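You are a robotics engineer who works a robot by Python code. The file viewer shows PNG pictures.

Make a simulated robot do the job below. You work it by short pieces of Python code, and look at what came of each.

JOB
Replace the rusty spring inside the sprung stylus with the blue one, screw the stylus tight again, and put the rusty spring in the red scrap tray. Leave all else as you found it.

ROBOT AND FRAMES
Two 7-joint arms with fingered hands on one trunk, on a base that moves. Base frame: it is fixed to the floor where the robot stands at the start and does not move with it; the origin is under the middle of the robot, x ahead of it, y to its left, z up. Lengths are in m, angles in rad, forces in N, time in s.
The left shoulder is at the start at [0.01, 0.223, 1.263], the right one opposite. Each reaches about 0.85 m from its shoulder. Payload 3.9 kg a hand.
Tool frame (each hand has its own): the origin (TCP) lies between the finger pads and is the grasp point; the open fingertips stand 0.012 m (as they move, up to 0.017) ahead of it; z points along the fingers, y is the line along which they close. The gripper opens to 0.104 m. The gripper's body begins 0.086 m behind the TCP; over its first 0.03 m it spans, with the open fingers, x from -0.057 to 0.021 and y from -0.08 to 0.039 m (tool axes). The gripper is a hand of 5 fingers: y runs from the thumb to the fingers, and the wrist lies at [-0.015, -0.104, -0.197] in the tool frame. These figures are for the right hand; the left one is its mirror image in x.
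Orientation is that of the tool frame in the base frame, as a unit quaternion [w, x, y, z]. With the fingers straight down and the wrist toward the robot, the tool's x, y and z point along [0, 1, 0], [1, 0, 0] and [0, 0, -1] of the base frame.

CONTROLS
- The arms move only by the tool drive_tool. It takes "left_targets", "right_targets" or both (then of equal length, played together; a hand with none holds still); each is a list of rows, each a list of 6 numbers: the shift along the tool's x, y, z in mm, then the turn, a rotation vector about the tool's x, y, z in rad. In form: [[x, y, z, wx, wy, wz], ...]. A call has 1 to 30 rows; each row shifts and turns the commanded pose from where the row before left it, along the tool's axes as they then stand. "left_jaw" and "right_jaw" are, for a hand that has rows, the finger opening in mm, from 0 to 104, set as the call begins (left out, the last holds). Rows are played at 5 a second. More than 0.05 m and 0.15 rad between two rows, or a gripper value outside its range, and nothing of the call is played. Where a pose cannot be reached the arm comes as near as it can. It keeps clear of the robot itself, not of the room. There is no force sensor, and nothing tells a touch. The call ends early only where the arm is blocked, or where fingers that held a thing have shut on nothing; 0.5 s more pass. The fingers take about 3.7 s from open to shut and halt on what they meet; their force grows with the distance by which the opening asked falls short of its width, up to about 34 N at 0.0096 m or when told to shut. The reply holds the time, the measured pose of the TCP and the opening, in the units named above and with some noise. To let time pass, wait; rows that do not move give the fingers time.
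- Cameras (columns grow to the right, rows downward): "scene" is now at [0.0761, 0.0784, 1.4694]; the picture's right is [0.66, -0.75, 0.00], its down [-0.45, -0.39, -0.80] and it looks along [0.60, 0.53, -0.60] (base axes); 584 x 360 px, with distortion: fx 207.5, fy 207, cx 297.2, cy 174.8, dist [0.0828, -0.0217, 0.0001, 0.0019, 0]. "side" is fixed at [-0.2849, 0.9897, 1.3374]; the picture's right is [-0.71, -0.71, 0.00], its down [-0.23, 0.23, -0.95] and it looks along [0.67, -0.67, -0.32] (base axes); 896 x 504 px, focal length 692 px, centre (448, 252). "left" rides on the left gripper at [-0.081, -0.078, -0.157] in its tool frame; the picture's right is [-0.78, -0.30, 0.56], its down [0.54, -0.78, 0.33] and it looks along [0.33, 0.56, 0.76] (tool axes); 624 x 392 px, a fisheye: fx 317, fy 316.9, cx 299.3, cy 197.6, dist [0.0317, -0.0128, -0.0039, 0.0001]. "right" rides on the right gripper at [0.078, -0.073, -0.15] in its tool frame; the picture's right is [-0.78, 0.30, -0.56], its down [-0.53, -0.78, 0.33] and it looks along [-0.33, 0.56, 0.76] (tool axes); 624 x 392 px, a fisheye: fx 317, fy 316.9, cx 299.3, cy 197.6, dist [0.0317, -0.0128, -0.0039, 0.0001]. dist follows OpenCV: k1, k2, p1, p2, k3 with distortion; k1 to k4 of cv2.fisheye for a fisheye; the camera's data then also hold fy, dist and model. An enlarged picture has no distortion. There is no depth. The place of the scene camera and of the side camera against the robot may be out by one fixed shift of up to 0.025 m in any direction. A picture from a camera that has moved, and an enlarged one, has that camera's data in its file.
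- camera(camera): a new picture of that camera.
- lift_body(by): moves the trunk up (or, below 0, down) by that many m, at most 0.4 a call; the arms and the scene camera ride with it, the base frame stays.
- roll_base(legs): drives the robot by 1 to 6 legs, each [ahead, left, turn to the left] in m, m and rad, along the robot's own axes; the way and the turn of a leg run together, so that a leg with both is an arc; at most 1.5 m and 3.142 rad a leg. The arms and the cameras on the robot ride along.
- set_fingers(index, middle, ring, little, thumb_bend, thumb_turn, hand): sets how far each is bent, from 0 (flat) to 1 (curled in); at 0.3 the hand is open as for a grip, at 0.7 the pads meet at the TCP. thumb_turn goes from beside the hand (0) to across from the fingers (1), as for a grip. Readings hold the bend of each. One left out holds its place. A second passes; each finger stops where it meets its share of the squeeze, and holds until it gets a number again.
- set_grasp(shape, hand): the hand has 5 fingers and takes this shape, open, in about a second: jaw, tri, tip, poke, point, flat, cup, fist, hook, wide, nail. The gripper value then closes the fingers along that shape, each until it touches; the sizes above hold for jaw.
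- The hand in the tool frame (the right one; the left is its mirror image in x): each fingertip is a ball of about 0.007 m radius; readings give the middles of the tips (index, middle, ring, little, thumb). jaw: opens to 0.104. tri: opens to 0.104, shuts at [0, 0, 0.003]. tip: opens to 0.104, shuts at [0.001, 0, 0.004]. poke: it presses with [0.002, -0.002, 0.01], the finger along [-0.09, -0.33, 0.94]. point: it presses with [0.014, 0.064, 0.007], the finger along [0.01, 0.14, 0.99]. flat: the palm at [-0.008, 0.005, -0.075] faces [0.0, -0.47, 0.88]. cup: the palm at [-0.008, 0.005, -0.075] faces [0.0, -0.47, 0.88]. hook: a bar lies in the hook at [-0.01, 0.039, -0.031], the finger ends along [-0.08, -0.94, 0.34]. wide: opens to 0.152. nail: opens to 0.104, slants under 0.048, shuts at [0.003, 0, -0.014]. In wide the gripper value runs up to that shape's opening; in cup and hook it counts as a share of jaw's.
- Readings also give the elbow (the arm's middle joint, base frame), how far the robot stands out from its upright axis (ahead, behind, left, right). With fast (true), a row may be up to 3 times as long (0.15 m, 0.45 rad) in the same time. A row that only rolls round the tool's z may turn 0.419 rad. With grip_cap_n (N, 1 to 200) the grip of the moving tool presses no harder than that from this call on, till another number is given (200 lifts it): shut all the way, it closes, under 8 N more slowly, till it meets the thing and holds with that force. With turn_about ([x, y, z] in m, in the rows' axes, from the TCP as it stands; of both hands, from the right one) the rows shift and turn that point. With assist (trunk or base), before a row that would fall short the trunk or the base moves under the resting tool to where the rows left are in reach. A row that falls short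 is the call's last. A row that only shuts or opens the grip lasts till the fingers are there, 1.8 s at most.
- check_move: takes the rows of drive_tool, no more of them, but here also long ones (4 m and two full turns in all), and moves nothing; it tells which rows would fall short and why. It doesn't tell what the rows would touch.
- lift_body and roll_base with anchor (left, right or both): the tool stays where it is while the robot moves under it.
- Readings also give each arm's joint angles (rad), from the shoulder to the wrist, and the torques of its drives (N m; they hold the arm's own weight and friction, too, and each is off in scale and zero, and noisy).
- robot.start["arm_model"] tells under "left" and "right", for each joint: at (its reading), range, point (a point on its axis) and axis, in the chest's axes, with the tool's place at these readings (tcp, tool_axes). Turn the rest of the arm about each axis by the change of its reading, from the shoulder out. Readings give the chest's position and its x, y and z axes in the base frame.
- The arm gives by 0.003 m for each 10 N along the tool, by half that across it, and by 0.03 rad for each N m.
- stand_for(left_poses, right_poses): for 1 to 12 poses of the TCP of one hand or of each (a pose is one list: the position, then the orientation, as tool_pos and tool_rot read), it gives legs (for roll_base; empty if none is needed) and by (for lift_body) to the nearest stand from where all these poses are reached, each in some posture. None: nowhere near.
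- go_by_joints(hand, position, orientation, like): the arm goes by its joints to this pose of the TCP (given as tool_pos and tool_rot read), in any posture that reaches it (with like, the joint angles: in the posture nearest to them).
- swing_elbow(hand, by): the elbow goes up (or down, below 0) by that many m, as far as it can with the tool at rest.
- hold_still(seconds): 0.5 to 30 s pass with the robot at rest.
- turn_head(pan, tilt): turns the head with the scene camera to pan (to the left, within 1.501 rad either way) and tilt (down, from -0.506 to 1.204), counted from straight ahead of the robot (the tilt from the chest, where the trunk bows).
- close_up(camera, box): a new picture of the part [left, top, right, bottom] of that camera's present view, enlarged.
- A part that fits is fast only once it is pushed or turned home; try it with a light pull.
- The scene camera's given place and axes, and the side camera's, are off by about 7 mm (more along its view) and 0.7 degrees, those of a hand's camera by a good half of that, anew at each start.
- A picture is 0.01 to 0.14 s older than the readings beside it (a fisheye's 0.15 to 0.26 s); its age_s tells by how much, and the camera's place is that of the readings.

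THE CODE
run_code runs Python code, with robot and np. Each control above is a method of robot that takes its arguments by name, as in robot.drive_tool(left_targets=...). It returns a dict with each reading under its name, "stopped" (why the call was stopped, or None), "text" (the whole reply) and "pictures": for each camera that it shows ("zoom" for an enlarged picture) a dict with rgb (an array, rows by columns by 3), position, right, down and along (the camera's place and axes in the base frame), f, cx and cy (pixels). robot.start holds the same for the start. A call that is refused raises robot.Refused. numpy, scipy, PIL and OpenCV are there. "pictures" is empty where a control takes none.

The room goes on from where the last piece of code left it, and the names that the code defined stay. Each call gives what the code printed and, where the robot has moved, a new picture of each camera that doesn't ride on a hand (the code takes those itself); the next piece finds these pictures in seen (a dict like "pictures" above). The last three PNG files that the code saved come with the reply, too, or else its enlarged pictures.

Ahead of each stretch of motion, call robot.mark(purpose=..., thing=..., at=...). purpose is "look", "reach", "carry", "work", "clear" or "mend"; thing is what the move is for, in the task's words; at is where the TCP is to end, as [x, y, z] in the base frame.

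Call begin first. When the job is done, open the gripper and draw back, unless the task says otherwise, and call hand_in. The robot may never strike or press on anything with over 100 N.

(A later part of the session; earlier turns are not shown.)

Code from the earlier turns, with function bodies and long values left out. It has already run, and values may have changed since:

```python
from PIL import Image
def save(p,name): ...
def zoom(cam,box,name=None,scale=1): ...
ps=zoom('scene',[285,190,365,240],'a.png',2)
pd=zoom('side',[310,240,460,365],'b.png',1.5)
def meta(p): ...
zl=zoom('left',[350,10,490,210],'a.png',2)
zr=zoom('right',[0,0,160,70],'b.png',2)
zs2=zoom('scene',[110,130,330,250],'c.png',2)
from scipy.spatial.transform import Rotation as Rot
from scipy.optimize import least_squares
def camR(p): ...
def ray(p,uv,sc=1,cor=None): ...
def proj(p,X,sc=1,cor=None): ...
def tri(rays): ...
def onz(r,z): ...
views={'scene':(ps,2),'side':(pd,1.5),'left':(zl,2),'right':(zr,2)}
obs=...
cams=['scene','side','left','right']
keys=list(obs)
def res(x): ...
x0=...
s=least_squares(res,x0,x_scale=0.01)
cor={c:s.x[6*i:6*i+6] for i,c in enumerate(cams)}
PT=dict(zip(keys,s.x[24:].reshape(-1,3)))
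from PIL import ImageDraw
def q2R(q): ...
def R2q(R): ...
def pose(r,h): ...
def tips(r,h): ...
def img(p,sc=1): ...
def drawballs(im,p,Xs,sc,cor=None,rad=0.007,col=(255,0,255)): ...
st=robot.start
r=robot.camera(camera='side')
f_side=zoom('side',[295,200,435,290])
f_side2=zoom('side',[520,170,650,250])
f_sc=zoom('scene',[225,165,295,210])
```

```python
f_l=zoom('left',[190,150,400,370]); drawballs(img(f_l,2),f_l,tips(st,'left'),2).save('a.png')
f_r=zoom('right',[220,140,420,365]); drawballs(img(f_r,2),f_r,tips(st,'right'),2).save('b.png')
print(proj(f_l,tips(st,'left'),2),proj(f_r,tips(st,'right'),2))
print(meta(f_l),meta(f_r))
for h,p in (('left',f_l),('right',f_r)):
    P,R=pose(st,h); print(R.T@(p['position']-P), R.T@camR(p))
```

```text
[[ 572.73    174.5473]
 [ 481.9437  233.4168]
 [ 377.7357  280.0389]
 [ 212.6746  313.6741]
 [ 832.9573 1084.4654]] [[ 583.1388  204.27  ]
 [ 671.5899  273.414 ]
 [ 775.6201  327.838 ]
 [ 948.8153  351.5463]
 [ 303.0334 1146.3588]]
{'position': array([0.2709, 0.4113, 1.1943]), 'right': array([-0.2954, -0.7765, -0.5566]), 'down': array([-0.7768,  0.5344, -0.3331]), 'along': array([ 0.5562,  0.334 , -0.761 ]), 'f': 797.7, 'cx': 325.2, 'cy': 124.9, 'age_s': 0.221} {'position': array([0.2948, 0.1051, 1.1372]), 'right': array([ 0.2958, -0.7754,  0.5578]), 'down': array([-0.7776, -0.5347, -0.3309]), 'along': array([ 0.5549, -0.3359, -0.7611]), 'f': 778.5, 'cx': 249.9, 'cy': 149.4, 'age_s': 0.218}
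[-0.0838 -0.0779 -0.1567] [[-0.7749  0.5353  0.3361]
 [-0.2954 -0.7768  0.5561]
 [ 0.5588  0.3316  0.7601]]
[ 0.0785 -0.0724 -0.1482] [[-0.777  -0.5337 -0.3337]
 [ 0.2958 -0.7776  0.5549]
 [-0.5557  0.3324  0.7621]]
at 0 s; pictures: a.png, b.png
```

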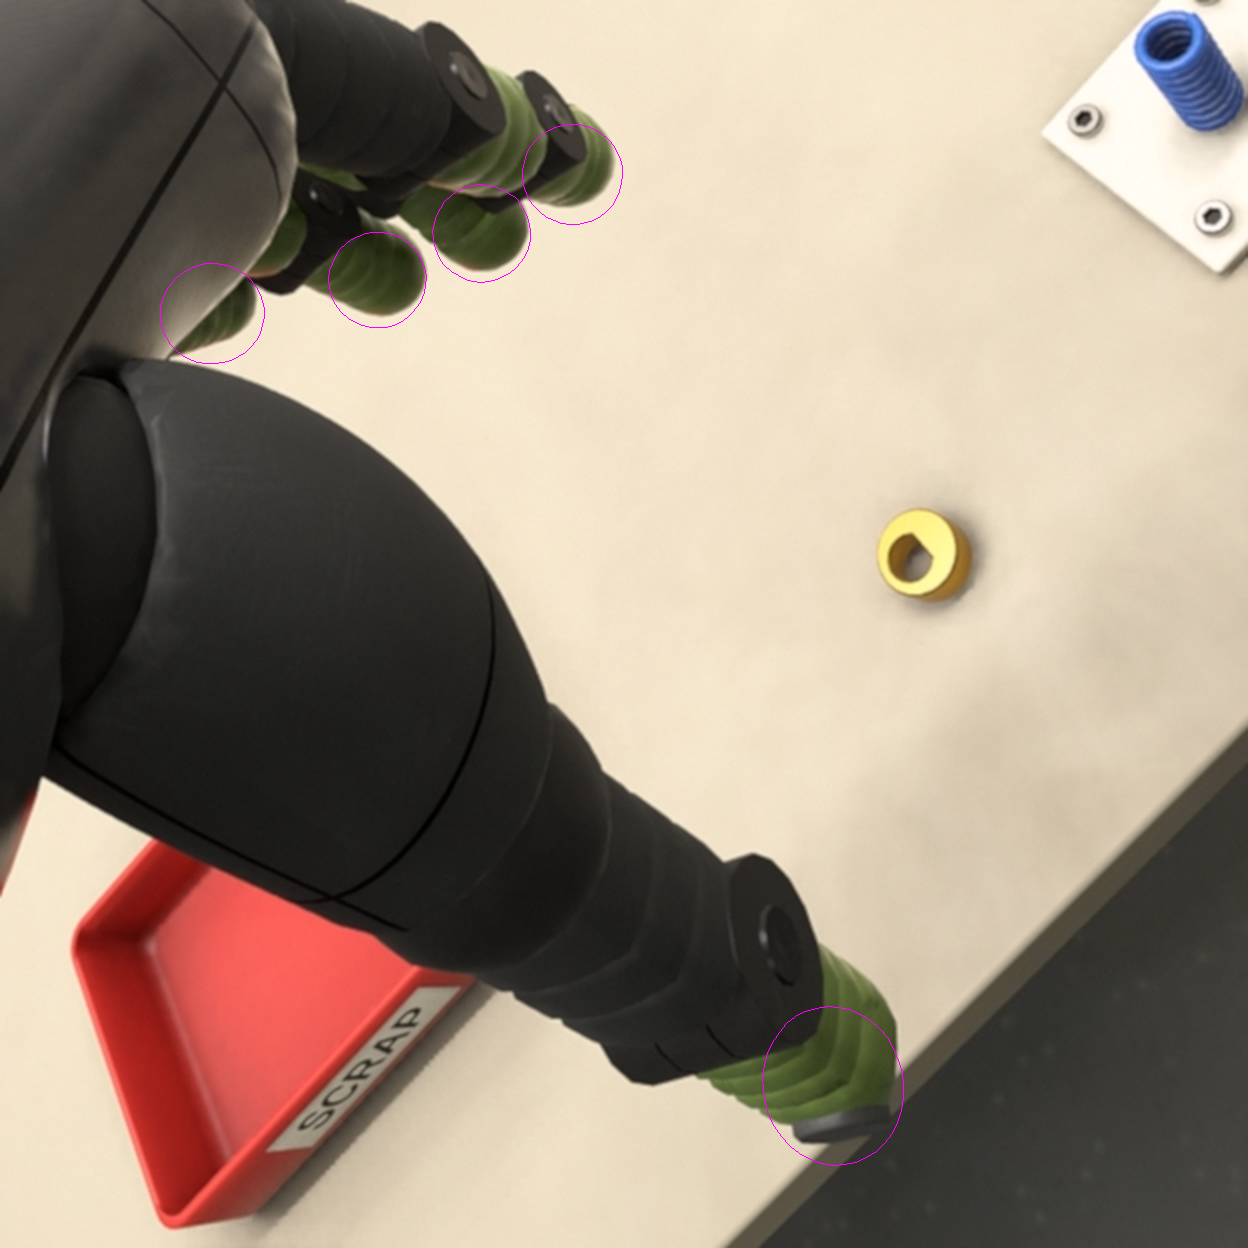

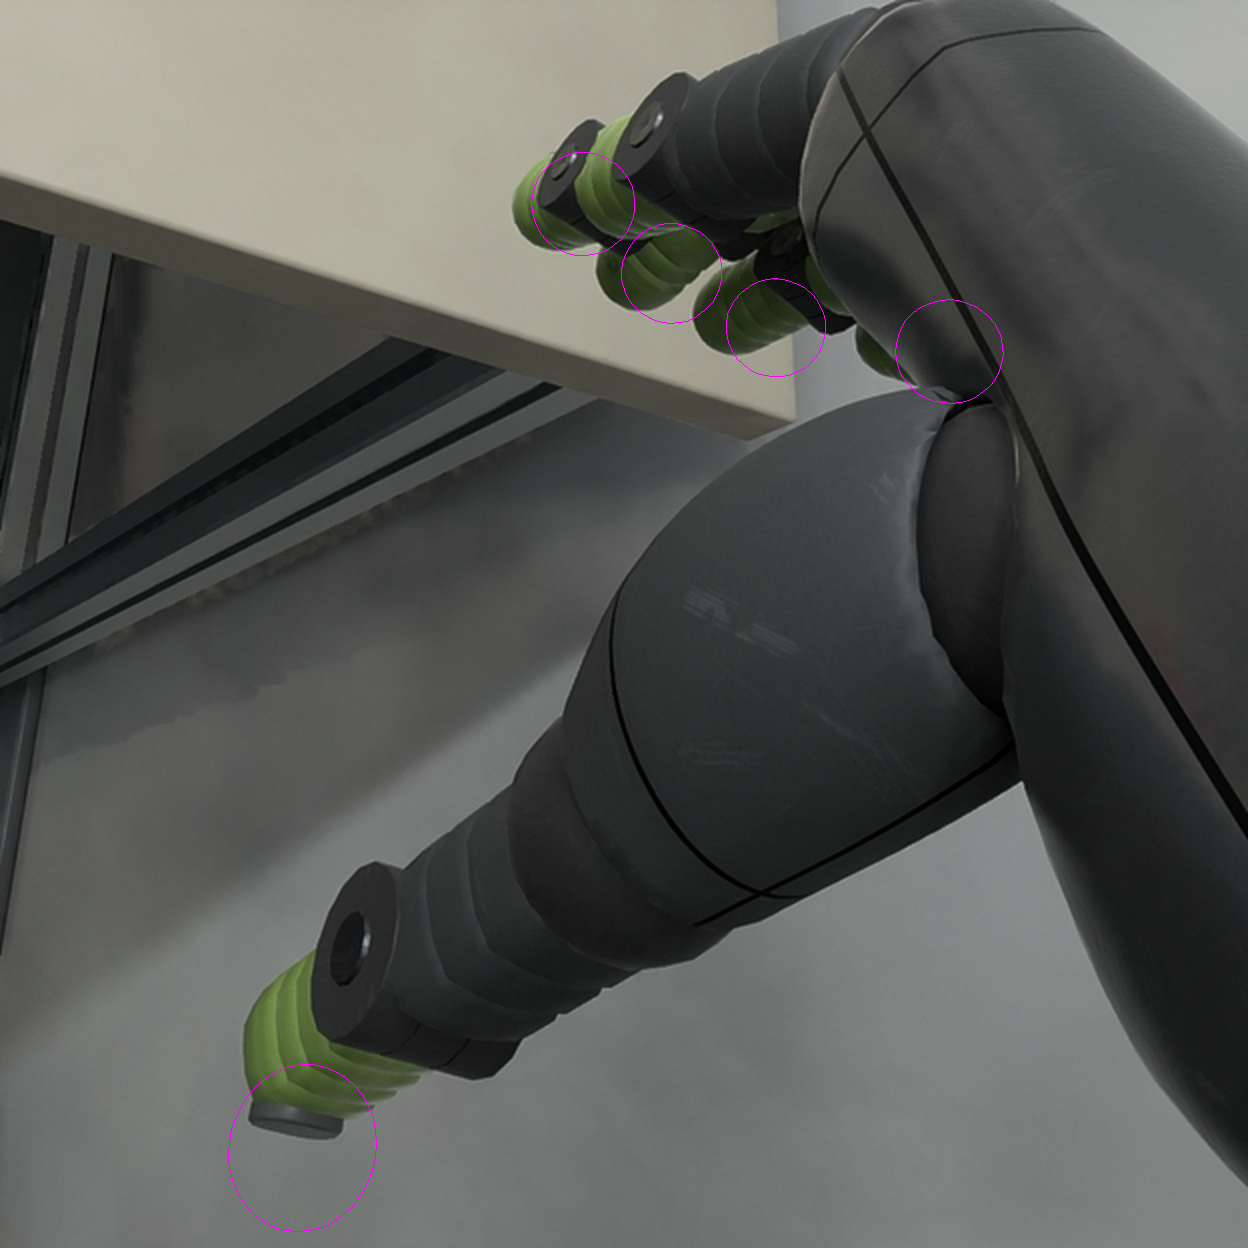

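```python
rs=[robot.hold_still(seconds=0.5) for i in range(4)]
for r in rs: print(r['left_tool_pos'],r['left_tool_rot'],r['right_tool_pos'],r['left_fingertips'][0],r['left_fingertips'][4],r['robot x, y, heading'])
for i in range(3): print(robot.camera(camera='left')['pictures']['left']['position'],robot.camera(camera='right')['pictures']['right']['position'])
TL=np.mean([tips(r,'left') for r in rs+[st]],0); TR=np.mean([tips(r,'right') for r in rs+[st]],0)
fobs=[('side',f_side,1.5,TL,{0:(522,440),1:(429,470),2:(332,470),3:(254,374),4:(982,640)}),
('side',f_side2,1.5,TR,{4:(877,595),2:(434,423),3:(497,311)}),
('scene',f_sc,2,TL,{0:(807,297),1:(752,266),2:(700,217),4:(322,579)}),
('left',f_l,2,TL,{0:(564,157),1:(481,222),2:(378,268),3:(206,297),4:(828,1047)}),
('right',f_r,2,TR,{0:(563,200),1:(646,261),2:(742,306),3:(908,331),4:(316,1040)})]
def res2(x):
    r=list(res(x)); cor={c:x[6*i:6*i+6] for i,c in enumerate(cams)}
    for c,p,sc,T,o in fobs:
        for i,uv in o.items():
            oo,d=ray(p,uv,sc,cor[c]); r+=list(np.cross(T[i]-oo,d)/0.0008)
    return np.array(r)
s=least_squares(res2,s.x,x_scale=0.01); print(s.cost)
cor={c:s.x[6*i:6*i+6] for i,c in enumerate(cams)}; PT=dict(zip(keys,s.x[24:].reshape(-1,3)))
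for c in cor: print(c,cor[c],camR(views[c][0])@cor[c][:3])
for k in PT: print(k,PT[k])
print(np.sqrt(np.diag(np.linalg.inv(s.jac.T@s.jac)))[24:27])
print(s.fun[-66:].reshape(-1,3)*.8)
```

```text
[0.3486, 0.4943, 1.0375] [0.001, 0.707, 0.707, -0.001] [0.367, 0.0259, 0.9894] [-0.0059, 0.0579, 0.0036] [0.0001, -0.0594, 0.002] [0.0037, -0.0002, 0.003]
[0.349, 0.4947, 1.0374] [0.001, 0.707, 0.707, -0.001] [0.3673, 0.0261, 0.9889] [-0.0059, 0.0579, 0.0036] [0.0001, -0.0594, 0.002] [0.0037, -0.0002, 0.003]
[0.349, 0.4947, 1.0375] [0.001, 0.707, 0.707, -0.001] [0.3673, 0.0262, 0.9889] [-0.0059, 0.0579, 0.0036] [0.0001, -0.0594, 0.002] [0.0037, -0.0002, 0.003]
[0.349, 0.4947, 1.0375] [0.001, 0.707, 0.707, -0.001] [0.3673, 0.0262, 0.9889] [-0.0059, 0.0579, 0.0036] [0.0001, -0.0594, 0.002] [0.0037, -0.0002, 0.003]
[0.271  0.4115 1.1944] [0.2949 0.1053 1.1369]
[0.271  0.4115 1.1944] [0.2949 0.1053 1.1369]
[0.271  0.4115 1.1944] [0.2949 0.1053 1.1369]
35.68168583919854
scene [-0.0101  0.0054 -0.0142 -0.0064 -0.0059 -0.0013] [-0.0176 -0.002   0.0042]
side [ 0.0042  0.011  -0.0113 -0.0016 -0.0049 -0.0128] [-0.0131  0.0071 -0.0068]
left [-0.0011  0.003  -0.0038  0.0057  0.0094 -0.0027] [-0.0041  0.0012  0.0025]
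right [ 0.0036  0.0034 -0.0167  0.0059 -0.0093  0.0069] [-0.0108  0.001   0.0136]
B1 [0.5131 0.3298 0.8594]
B2 [0.5351 0.261  0.8594]
B3 [0.5815 0.3519 0.8594]
B4 [0.6033 0.2828 0.8594]
W1 [0.4349 0.4259 0.8561]
W2 [0.4477 0.3857 0.8561]
W3 [0.4749 0.4386 0.8561]
W4 [0.4876 0.3985 0.8561]
tip [0.5578 0.3062 0.9635]
spr [0.4617 0.4123 0.8862]
[0.0009 0.0005 0.0008]
[[-0.3794 -0.5309  0.008 ]
 [ 0.3738  0.4369  0.1657]
 [ 0.4041  0.5231  0.1283]
 [-0.3126 -0.3965 -0.1385]
 [-0.0078 -0.1789  0.2889]
 [ 0.1707  0.3642 -0.7269]
 [ 0.3648  0.0859  0.5218]
 [-0.0131 -0.1079  0.3099]
 [-0.0004 -0.8243 -0.7734]
 [-0.3968  0.1874 -0.1324]
 [-0.3617  0.3466  0.0637]
 [ 0.0938  0.2944  0.3306]
 [ 0.0983 -0.8642 -0.3198]
 [-0.3914  0.4105 -0.1044]
 [-0.4226  0.4182 -0.089 ]
 [ 0.5516 -0.548   0.0577]
 [-0.4528  0.2698  0.0738]
 [ 0.2012  0.5247 -0.0626]
 [ 0.4205  0.2372  0.2303]
 [ 0.8143 -0.1949  0.8456]
 [-0.1826 -0.1539 -0.0472]
 [-0.7906 -0.3077  0.0292]]
at 2 s; pictures: scene, side
```

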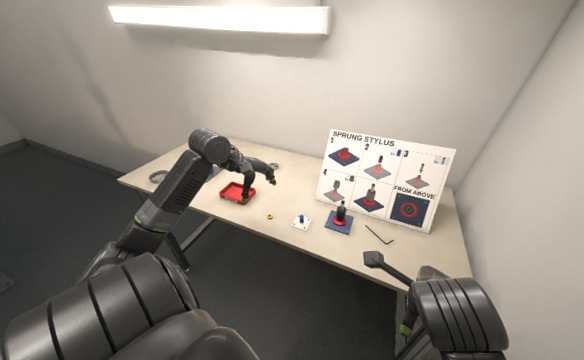

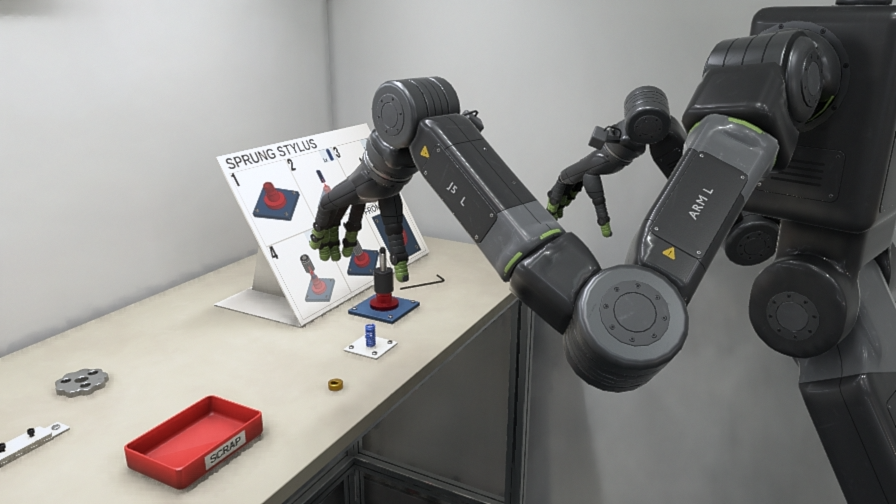

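```python
def res(x):
    cor={c:x[6*i:6*i+6] for i,c in enumerate(cams)}; P=x[24:].reshape(-1,3); r=[]
    for c in cams:
        sp,sr=(np.array([.012,.012,.025]),0.012) if c in('scene','side') else (np.array([.004,.004,.012]),0.007)
        r+=list(cor[c][:3]/sp)+list(cor[c][3:]/sr)
    for k,X in zip(keys,P):
        for c,uv in obs[k].items(): r+=list((proj(views[c][0],X,views[c][1],cor[c])-uv)/(1.5 if k[0] in 'BW' else 4))
    r+=list((P[:4,2]-P[:4,2].mean())/0.0001)+list((P[4:8,2]-P[4:8,2].mean())/0.0001)
    return np.array(r)
s=least_squares(res2,s.x,x_scale=0.01); print(s.cost)
cor={c:s.x[6*i:6*i+6] for i,c in enumerate(cams)}; PT=dict(zip(keys,s.x[24:].reshape(-1,3)))
for c in cor: print(c,cor[c],camR(views[c][0])@cor[c][:3])
for k in PT: print(k,PT[k])
AX=np.mean([PT[k] for k in keys[:4]],0); WX=np.mean([PT[k] for k in keys[4:8]],0); print(AX,WX)
ref_side=zoom('side',[350,240,420,324])
def ruler(im,p,sc,c,xy,zs,rad=None):
    d=ImageDraw.Draw(im); o,dd=ray(p,(0,0),1,c); v=np.r_[xy[:2]-o[:2],0]; v/=np.linalg.norm(v); a=np.cross(v,[0,0,1])
    for z in zs:
        X=np.r_[xy[:2],z]; u=proj(p,np.array([X-a*.032,X-a*.027,X+a*.027,X+a*.032,X]),sc,c)
        d.line([tuple(u[0]),tuple(u[1])],fill=(255,0,255)); d.line([tuple(u[2]),tuple(u[3])],fill=(255,0,255)); d.text(tuple(u[3]),'%.3f'%z,fill=(255,0,255)); d.ellipse([u[4][0]-1,u[4][1]-1,u[4][0]+1,u[4][1]+1],fill=(0,255,0))
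    return im
ruler(img(ref_side,2),ref_side,2,cor['side'],AX,np.arange(.85,.975,.005)).crop((400,0,1400,1008)).save('a.png')
print(meta(ref_side), 'mm/px',np.dot(AX-ref_side['position'],ref_side['along'])/ref_side['f']/2*1000)
ref_spr=zoom('side',[335,300,405,384]); ruler(img(ref_spr,2),ref_spr,2,cor['side'],WX,np.arange(.85,.9,.005)).crop((400,0,1400,1008)).save('b.png')
print('mm/px',np.dot(WX-ref_side['position'],ref_side['along'])/ref_spr['f']/2*1000)
zoom('scene',[385,188,437,230],'c.png',2);
```

```text
16.13213670023918
scene [-0.0104  0.006  -0.014  -0.0055 -0.0056 -0.0008] [-0.018  -0.0019  0.0035]
side [ 0.0034  0.0115 -0.0104 -0.001  -0.0041 -0.0125] [-0.012   0.0071 -0.0076]
left [-0.0011  0.0032 -0.0039  0.0064  0.0091 -0.0022] [-0.0043  0.0013  0.0025]
right [ 0.0029  0.0027 -0.0187  0.0032 -0.0063  0.0069] [-0.0116  0.0026  0.0149]
B1 [0.5127 0.3299 0.8598]
B2 [0.5346 0.2612 0.8598]
B3 [0.5811 0.3519 0.8598]
B4 [0.6029 0.2828 0.8598]
W1 [0.4347 0.4259 0.8565]
W2 [0.4474 0.3858 0.8565]
W3 [0.4746 0.4387 0.8565]
W4 [0.4873 0.3985 0.8565]
tip [0.5572 0.3064 0.964 ]
spr [0.4614 0.4123 0.8867]
[0.5578 0.3064 0.8598] [0.461  0.4122 0.8565]
{'position': array([-0.2849,  0.9897,  1.3374]), 'right': array([-0.7052, -0.709 ,  0.    ]), 'down': array([-0.2286,  0.2274, -0.9466]), 'along': array([ 0.6712, -0.6675, -0.3224]), 'f': 4154.2, 'cx': 826.0, 'cy': 72.0, 'age_s': 0.124} mm/px 0.141506417782201
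mm/px 0.12531063721073743
at 2 s; pictures: a.png, b.png, c.png
```

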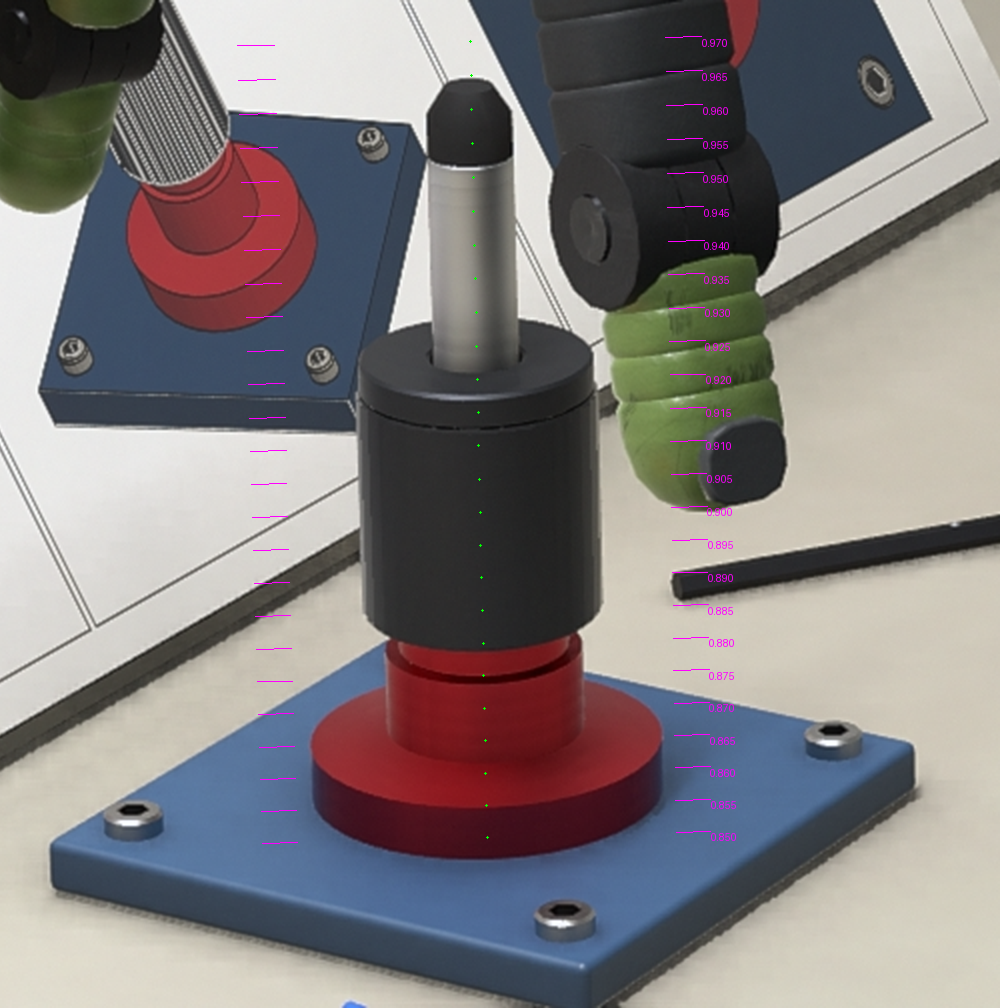

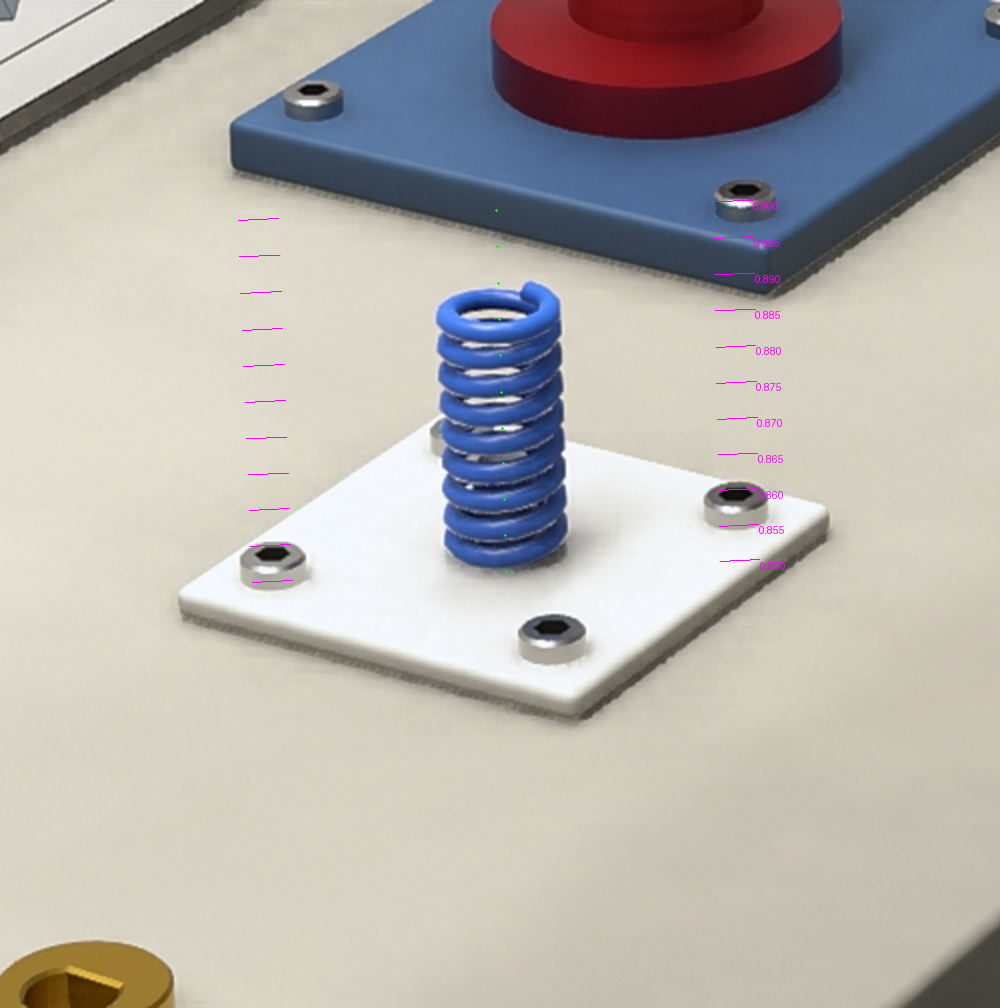

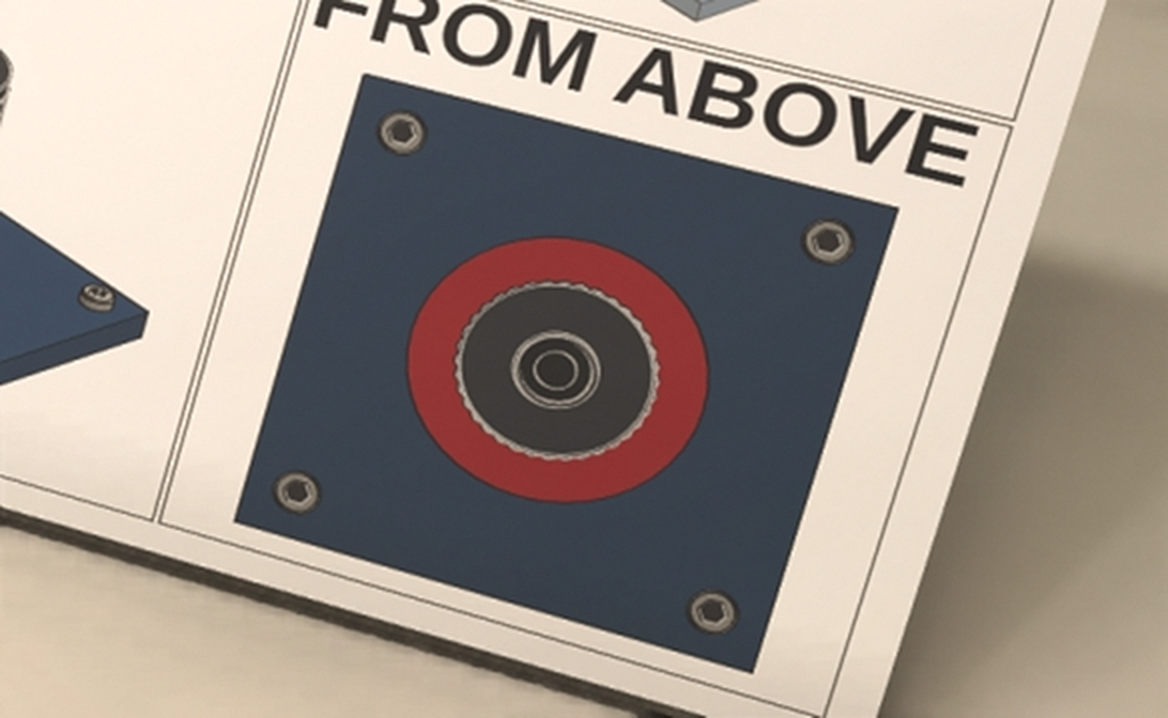

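```python
S0=st['pictures']['side']; print(meta(S0)); ZT=0.850
for n,uv,z in [('edge1',(265,503),ZT),('edge2',(512,289),ZT),('cardL',(301,327),ZT),('cardR',(431,256),ZT),('nut',(335,386),ZT),('gear',(81,383),ZT),('key0',(401,289),ZT),('key1',(444,281),ZT)]:
    print(n,onz(ray(S0,uv,1,cor['side']),z))
for n,a,b in [('trayFR',(212,397),(757,352)),('trayNL',(178,470),(561,374)),('trayFL',(124,446),(632,314))]:
    print(n,tri([ray(S0,a,1,cor['side']),ray(zs2,b,2,cor['scene'])]))
print('trayNR',onz(ray(S0,(261,413),1,cor['side']),0.876))
zc=zoom('scene',[310,115,470,240])
print('cardTL',tri([ray(S0,(217,157),1,cor['side']),ray(zc,(132,40),1,cor['scene'])]))
print('cardTR',tri([ray(S0,(367,124),1,cor['side']),ray(zc,(476,100),1,cor['scene'])]))
print('table near left corner',onz(ray(zs2,(35,302),2,cor['scene']),ZT),'near right',onz(ray(f_r,(795,420),2,cor['right']),ZT))
AM=st['arm_model']
def fk(h,q):
    m=AM[h]; R=np.eye(3); t=np.zeros(3); pts=[]; axs=[]
    for i in range(7):
        a=np.array(m['axis'][i]);a=a/np.linalg.norm(a); p=np.array(m['point'][i])
        pts.append(R@p+t); axs.append(R@a)
        Ri=Rot.from_rotvec(a*(q[i]-m['at'][i])).as_matrix()
        t=R@(p-Ri@p)+t; R=R@Ri
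    return R@np.array(m['tcp'])+t, R@np.array(m['tool_axes']).T, np.array(pts), np.array(axs)
P,R,pts,axs=fk('left',AM['left']['at']); print(np.linalg.norm(pts[3]-pts[1]),np.linalg.norm(pts[5]-pts[3]), R.T@(pts[5]-P), R.T@axs[6])
def Rdown(yaw): return Rot.from_euler('z',yaw).as_matrix()@np.array([[0,1,0],[1,0,0],[0,0,-1.]])
def rows_between(P0,R0,poses):
    rows=[]
    for P,R in poses:
        rows.append([float(v) for v in np.r_[R0.T@(P-P0)*1000,Rot.from_matrix(R0.T@R).as_rotvec()]]); P0,R0=P,R
    return rows
P0,R0=pose(rs[-1],'left')
C=np.array([AX[0],AX[1],0.908])
for sgn in (1,-1):
    poses=[(C+[0,0,.1],Rdown(0)),(C,Rdown(0))]+[(C,Rdown(sgn*0.2*i)) for i in range(1,16)]
    print(robot.check_move(left_targets=rows_between(P0,R0,poses))['text'])
print(robot.stand_for(right_poses=[list(C+[0,0,.04])+R2q(Rdown(0.8)),list(C+[0,0,.1])+R2q(Rdown(0.8))]))
```

```text
{'position': array([-0.2849,  0.9897,  1.3374]), 'right': array([-0.7052, -0.709 ,  0.    ]), 'down': array([-0.2286,  0.2274, -0.9466]), 'along': array([ 0.6712, -0.6675, -0.3224]), 'f': 692.4, 'cx': 448.0, 'cy': 252.0, 'age_s': 0.116}
edge1 [0.257  0.7128 0.85  ]
edge2 [0.4703 0.0723 0.85  ]
cardL [0.5959 0.4488 0.85  ]
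cardR [0.7085 0.0557 0.85  ]
nut [0.4035 0.5197 0.85  ]
gear [0.6473 0.7662 0.85  ]
key0 [0.6105 0.2231 0.85  ]
key1 [0.5857 0.1365 0.85  ]
trayFR (array([0.453 , 0.6725, 0.8763]), [0.002856674381841274, 0.002856674381841426])
trayNL (array([0.3364, 0.7675, 0.877 ]), [0.001371943932903219, 0.001371943932903093])
trayFL (array([0.4181, 0.7915, 0.8762]), [0.0003771642889901744, 0.00037716428899009556])
trayNR [0.3739 0.6475 0.876 ]
cardTL (array([0.7368, 0.4954, 1.1134]), [0.0003612345832058853, 0.0003612345832055547])
cardTR (array([0.8643, 0.0952, 1.1134]), [0.0009827062409520952, 0.0009827062409523534])
table near left corner [0.0958 1.2338 0.85  ] near right [ 0.526  -0.1208  0.85  ]
0.3281971358802511 0.3030660324087805 [ 0.015  -0.1044 -0.1973] [-0.0001 -0.6018 -0.7986]
left hand would fall short: row 15, 16, 17 (row 15: the arm is stretched; short by 0.002 m and 0.227 rad; the last pose is in reach with the trunk moved by -0.15 m; with assist the robot looks for a place from which the rows are in reach)
left fingertips at the last pose, as now bent (base frame): [[0.502, 0.318, 0.906], [0.498, 0.301, 0.905], [0.495, 0.285, 0.909], [0.496, 0.269, 0.927], [0.617, 0.296, 0.907]]
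left hand would fall short: row 12, 13, 14, 15, 16, 17 (row 12: joint 4 at its end (1 is at the shoulder); short by 0.002 m and 0.209 rad; no clear posture reaches the last pose from here; it does with the base 0.1 m ahead and 0.0 to the left; it does with the tool turned by [0.07, -0.524, 0.0] rad about the base axes; with assist the robot looks for a place from which the rows are in reach)
left fingertips at the last pose, as now bent (base frame): [[0.5, 0.302, 0.906], [0.501, 0.285, 0.905], [0.503, 0.268, 0.908], [0.508, 0.253, 0.927], [0.617, 0.312, 0.907]]
{'stopped': None, 'text': 'legs: [[0.15, 0.15, 0.0]]\nby: 0.0', 'legs': [[0.15, 0.15, 0.0]], 'by': 0.0, 'pictures': {}}
at 2 s; pictures: scene, side, 035_zoom.png
```

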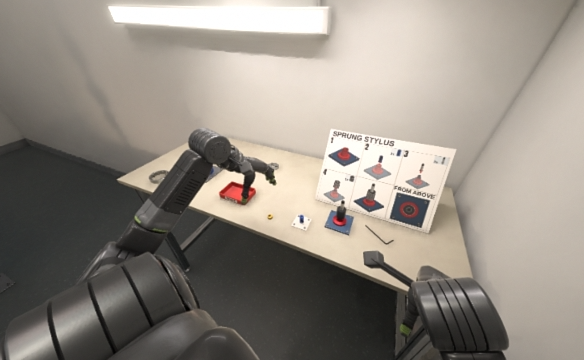

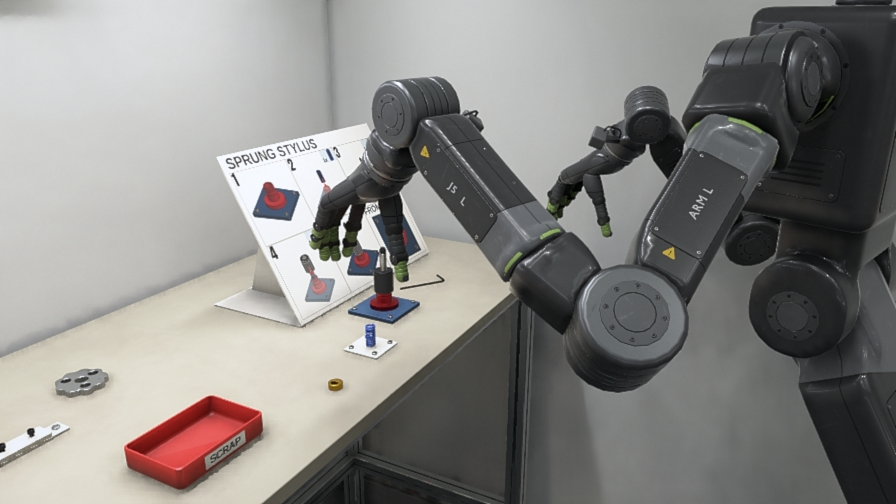

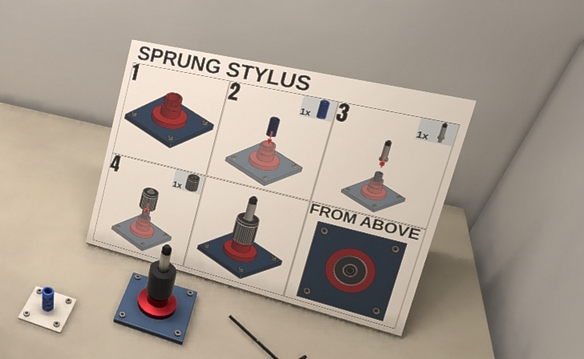

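```python
from scipy.spatial.transform import Slerp
from scipy.interpolate import CubicSpline
CMD=[np.array([0.3489,0.4946,1.0375]),q2R(rs[-1]['left_tool_rot'])]
LAST=rs[-1]; LOG=[]
def yawof(R): return float(np.arctan2(R[1,1],R[0,1]))
def show(r):
    P,R=pose(r,'left')
    print('t',r['clock'],'stop',r['stopped'],'P',P,'yaw %.3f'%yawof(R),'err mm',np.round((P-CMD[0])*1000,1),'rot err',np.round(Rot.from_matrix(R@CMD[1].T).as_rotvec(),3),'w',r['left_width'])
    print('   q',r['left_joint angles'],'tau',r['left_joint torques'],'tips',[r['left_fingertips'][i] for i in (0,1,4)])
def play(poses,jaw=None,quiet=False,**kw):
    global LAST
    rows=rows_between(CMD[0],CMD[1],poses)
    if jaw is not None: kw['left_jaw']=float(jaw)
    r=robot.drive_tool(left_targets=rows,**kw)
    CMD[0],CMD[1]=np.array(poses[-1][0],float),np.array(poses[-1][1]); LAST=r; LOG.append((CMD[0].copy(),CMD[1].copy(),{k:v for k,v in r.items() if k!='pictures'}))
    if not quiet: show(r)
    if r['stopped']: print(r['text'])
    return r
def ease(n):
    t=np.arange(1,n+1)/n; return t*t*(3-2*t)
def path(pts,R1=None,n=None,vmax=0.035,rnd=0.03):
    # polyline with rounded corners, eased; orientation slerped
    pts=[CMD[0]]+[np.array(p,float) for p in pts]; R0=CMD[1]; R1=R0 if R1 is None else R1
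    D=[pts[0]]
    for i in range(1,len(pts)-1):
        a,b,c=pts[i-1:i+2]; la,lc=np.linalg.norm(b-a),np.linalg.norm(c-b)
        A=b+(a-b)/la*min(rnd,la/2); Cc=b+(c-b)/lc*min(rnd,lc/2)
        D+=[(1-t)**2*A+2*t*(1-t)*b+t*t*Cc for t in np.linspace(0,1,12)]
    D=np.array(D+[pts[-1]]); L=np.r_[0,np.cumsum(np.linalg.norm(np.diff(D,axis=0),axis=1)+1e-9)]
    rv=Rot.from_matrix(R0.T@R1).as_rotvec()
    if n is None: n=int(max(2,np.ceil(1.5*L[-1]/vmax),np.ceil(1.5*np.linalg.norm(rv)/0.145)))
    return [(np.array([np.interp(s*L[-1],L,D[:,k]) for k in range(3)]),R0@Rot.from_rotvec(rv*s).as_matrix()) for s in ease(n)]
OFF=np.array([0.0022,0.0005,0.])   # centre of a three-finger grip in the tool frame
Y0=-1.3
R1=Rdown(Y0); tgt=np.array([AX[0],AX[1],0.995])-R1@OFF
pp=path([np.r_[tgt[:2],1.03]],R1); pp=path([np.r_[tgt[:2]+[-0.01,0.01],1.03],tgt],R1)
chk=pp+[(tgt-[0,0,.081],R1)]+[(tgt-[0,0,.081],Rdown(Y0+np.pi*i/8)) for i in range(1,9)]
print(len(pp),robot.check_move(left_targets=rows_between(*CMD,chk))['text'])
robot.mark(purpose='reach',thing='cap of the sprung stylus',at=[float(tgt[0]),float(tgt[1]),0.914])
r=robot.set_grasp(shape='tri',hand='left'); print(r['left_fingertips'],r['left_bend'])
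r=play(pp,jaw=54); print(r['text']); print(r['pictures'].keys())
```

```text
14 every row is in reach
left fingertips at the last pose, as now bent (base frame): [[0.546, 0.362, 0.912], [0.53, 0.358, 0.911], [0.513, 0.354, 0.915], [0.499, 0.347, 0.934], [0.572, 0.247, 0.912]]
[[-0.0082, 0.0578, 0.0037], [0.0095, 0.059, 0.004], [0.0249, -0.0084, -0.0491], [0.0377, -0.0097, -0.055], [0.0001, -0.0594, 0.002]] [0.31, 0.3, 0.92, 0.92, 0.3, 0.97]
t 6.9 stop None P [0.5562 0.3052 0.9942] yaw -1.300 err mm [ 0.6 -1.1 -0.8] rot err [-0.001  0.006 -0.   ] w 0.0534
   q [0.963, 0.585, -0.415, 1.038, 1.323, -1.651, -1.168] tau [15.98, 5.04, 3.93, 3.91, 0.63, 0.26, -0.13] tips [[-0.009, 0.0338, 0.0041], [0.0078, 0.0343, 0.0037], [0.0005, -0.0348, 0.0037]]
clock: 6.9
left_tool_pos: [0.5562, 0.3052, 0.9942]
left_tool_rot: [0.0, 0.991, 0.135, -0.003]
left_width: 0.0534
left_shape: tri
left_bend: [0.49, 0.49, 0.95, 0.96, 0.5, 1.0]
left_fingertips: [[-0.009, 0.0338, 0.0041], [0.0078, 0.0343, 0.0037], [0.0255, -0.0073, -0.0552], [0.0369, -0.0083, -0.0608], [0.0005, -0.0348, 0.0037]]
left_joint angles: [0.963, 0.585, -0.415, 1.038, 1.323, -1.651, -1.168]
left_joint torques: [15.98, 5.04, 3.93, 3.91, 0.63, 0.26, -0.13]
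left_elbow: [0.2506, 0.3979, 1.1197]
right_tool_pos: [0.3676, 0.027, 0.9859]
right_tool_rot: [0.001, 0.707, 0.707, -0.001]
right_width: 0.1038
right_shape: jaw
right_bend: [0.3, 0.3, 0.3, 0.3, 0.3, 0.97]
right_fingertips: [[0.006, 0.0584, 0.0025], [-0.0114, 0.0591, 0.0041], [-0.0285, 0.0595, 0.0008], [-0.0428, 0.057, -0.019], [0.0005, -0.0584, 0.0021]]
right_joint angles: [0.456, -0.065, -0.853, 2.086, -0.206, -2.0, 0.754]
right_joint torques: [8.49, -5.02, 2.26, 4.44, -0.5, 0.48, 0.03]
right_elbow: [0.1657, -0.1884, 0.9776]
left joints allow a turn about the tool's z of: [0.698, -2.443]
trunk travel left (down, up): [-0.377, 0.014]
robot x, y, heading: [0.0037, -0.0002, 0.003]
stands out: [0.623, 0.312, 0.473, 0.283]
chest position: [-0.0279, 0.0011, 1.2626]
chest axes: [[1.0, 0.0, -0.0025], [0.0, 1.0, -0.0017], [0.0025, 0.0017, 1.0]]
head pan, tilt: [0.719, 0.637]
dict_keys([])
at 7 s; pictures: scene, side
```

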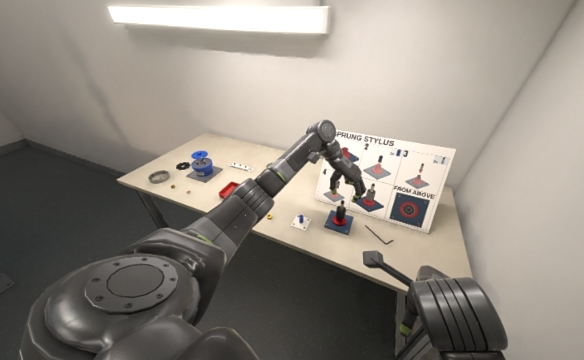

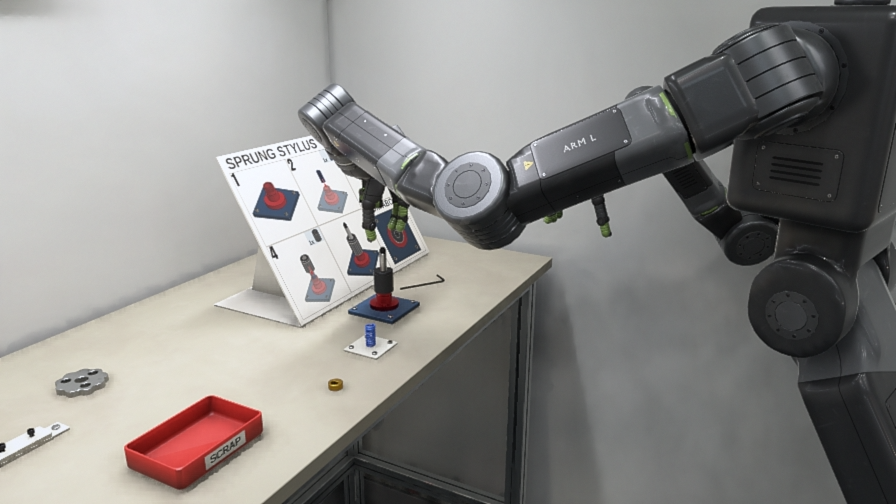

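```python
import cv2
def rawuv(p,X,c=None):
    R=camR(p); o=np.array(p['position'],float)
    if c is not None: o=o+R@c[:3]; R=R@Rot.from_rotvec(c[3:]).as_matrix()
    Xc=((np.atleast_2d(X)-o)@R).astype(np.float64); K=np.array([[p['f'],0,p['cx']],[0,p.get('fy',p['f']),p['cy']],[0,0,1.]])
    if p.get('model')=='fisheye': uv=cv2.fisheye.projectPoints(Xc.reshape(-1,1,3),np.zeros(3),np.zeros(3),K,np.array(p['dist'],float))[0]
    else: uv=cv2.projectPoints(Xc,np.zeros(3),np.zeros(3),K,np.array(p.get('dist',np.zeros(5)),float))[0]
    return uv.reshape(-1,2),np.linalg.norm(Xc,axis=1)
def look(cam,X,half=0.06):
    p=robot.camera(camera=cam)['pictures'][cam]; uv,d=rawuv(p,X,cor[cam]); u,v=uv[0]; h=max(half/d[0]*p['f'],6)
    H,W=p['rgb'].shape[:2]
    return zoom(cam,[max(0,u-h),max(0,v-h),min(W,u+h),min(H,v+h)])
def circ(im,p,sc,c,X,rad,col=(0,255,255),ax=(0,0,1)):
    ax=np.array(ax,float); a=np.cross(ax,[1,0,0.01]);a/=np.linalg.norm(a);b=np.cross(ax,a); t=np.linspace(0,2*np.pi,60)
    ImageDraw.Draw(im).line([tuple(x) for x in proj(p,np.array(X)+rad*(np.outer(np.cos(t),a)+np.outer(np.sin(t),b)),sc,c)],fill=col,width=1)
def overlay(cam,p,sc=2,rings=(),balls=True,screws=True):
    im=img(p,sc)
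    if balls: drawballs(im,p,tips(LAST,'left')[[0,1,4]],sc,cor[cam])
    if screws:
        for k in keys[:8]: circ(im,p,sc,cor[cam],PT[k],0.002,(255,255,0))
    for X,rad in rings: circ(im,p,sc,cor[cam],X,rad)
    return im
def A(z): return np.array([AX[0],AX[1],z])
V1={c:look(c,A(0.93),0.085) for c in ('left','side','scene')}; V1r=LAST
for c,n in zip(V1,'abc'): overlay(c,V1[c],2,[(A(.9235),.0165),(A(.9635),.003)]).save(n+'.png')
P,R=pose(LAST,'left'); print(R.T@(V1['left']['position']-P), R.T@camR(V1['left']))
print(meta(V1['side']),meta(V1['scene']))
```

```text
[-0.0812 -0.0767 -0.1565] [[-0.7761  0.5341  0.3352]
 [-0.2961 -0.7781  0.554 ]
 [ 0.5567  0.3307  0.762 ]]
{'position': array([-0.2849,  0.9897,  1.3374]), 'right': array([-0.7052, -0.709 ,  0.    ]), 'down': array([-0.2286,  0.2274, -0.9466]), 'along': array([ 0.6712, -0.6675, -0.3224]), 'f': 3468.7, 'cx': 772.1, 'cy': 181.9, 'age_s': 0.11} {'position': array([0.0782, 0.0774, 1.4693]), 'right': array([ 0.6583, -0.7528, -0.0004]), 'down': array([-0.4497, -0.3929, -0.8021]), 'along': array([ 0.6036,  0.5282, -0.5972]), 'f': 1638.7, 'cx': -54.3, 'cy': -76.8, 'age_s': 0.118}
at 7 s; pictures: a.png, b.png, c.png
```

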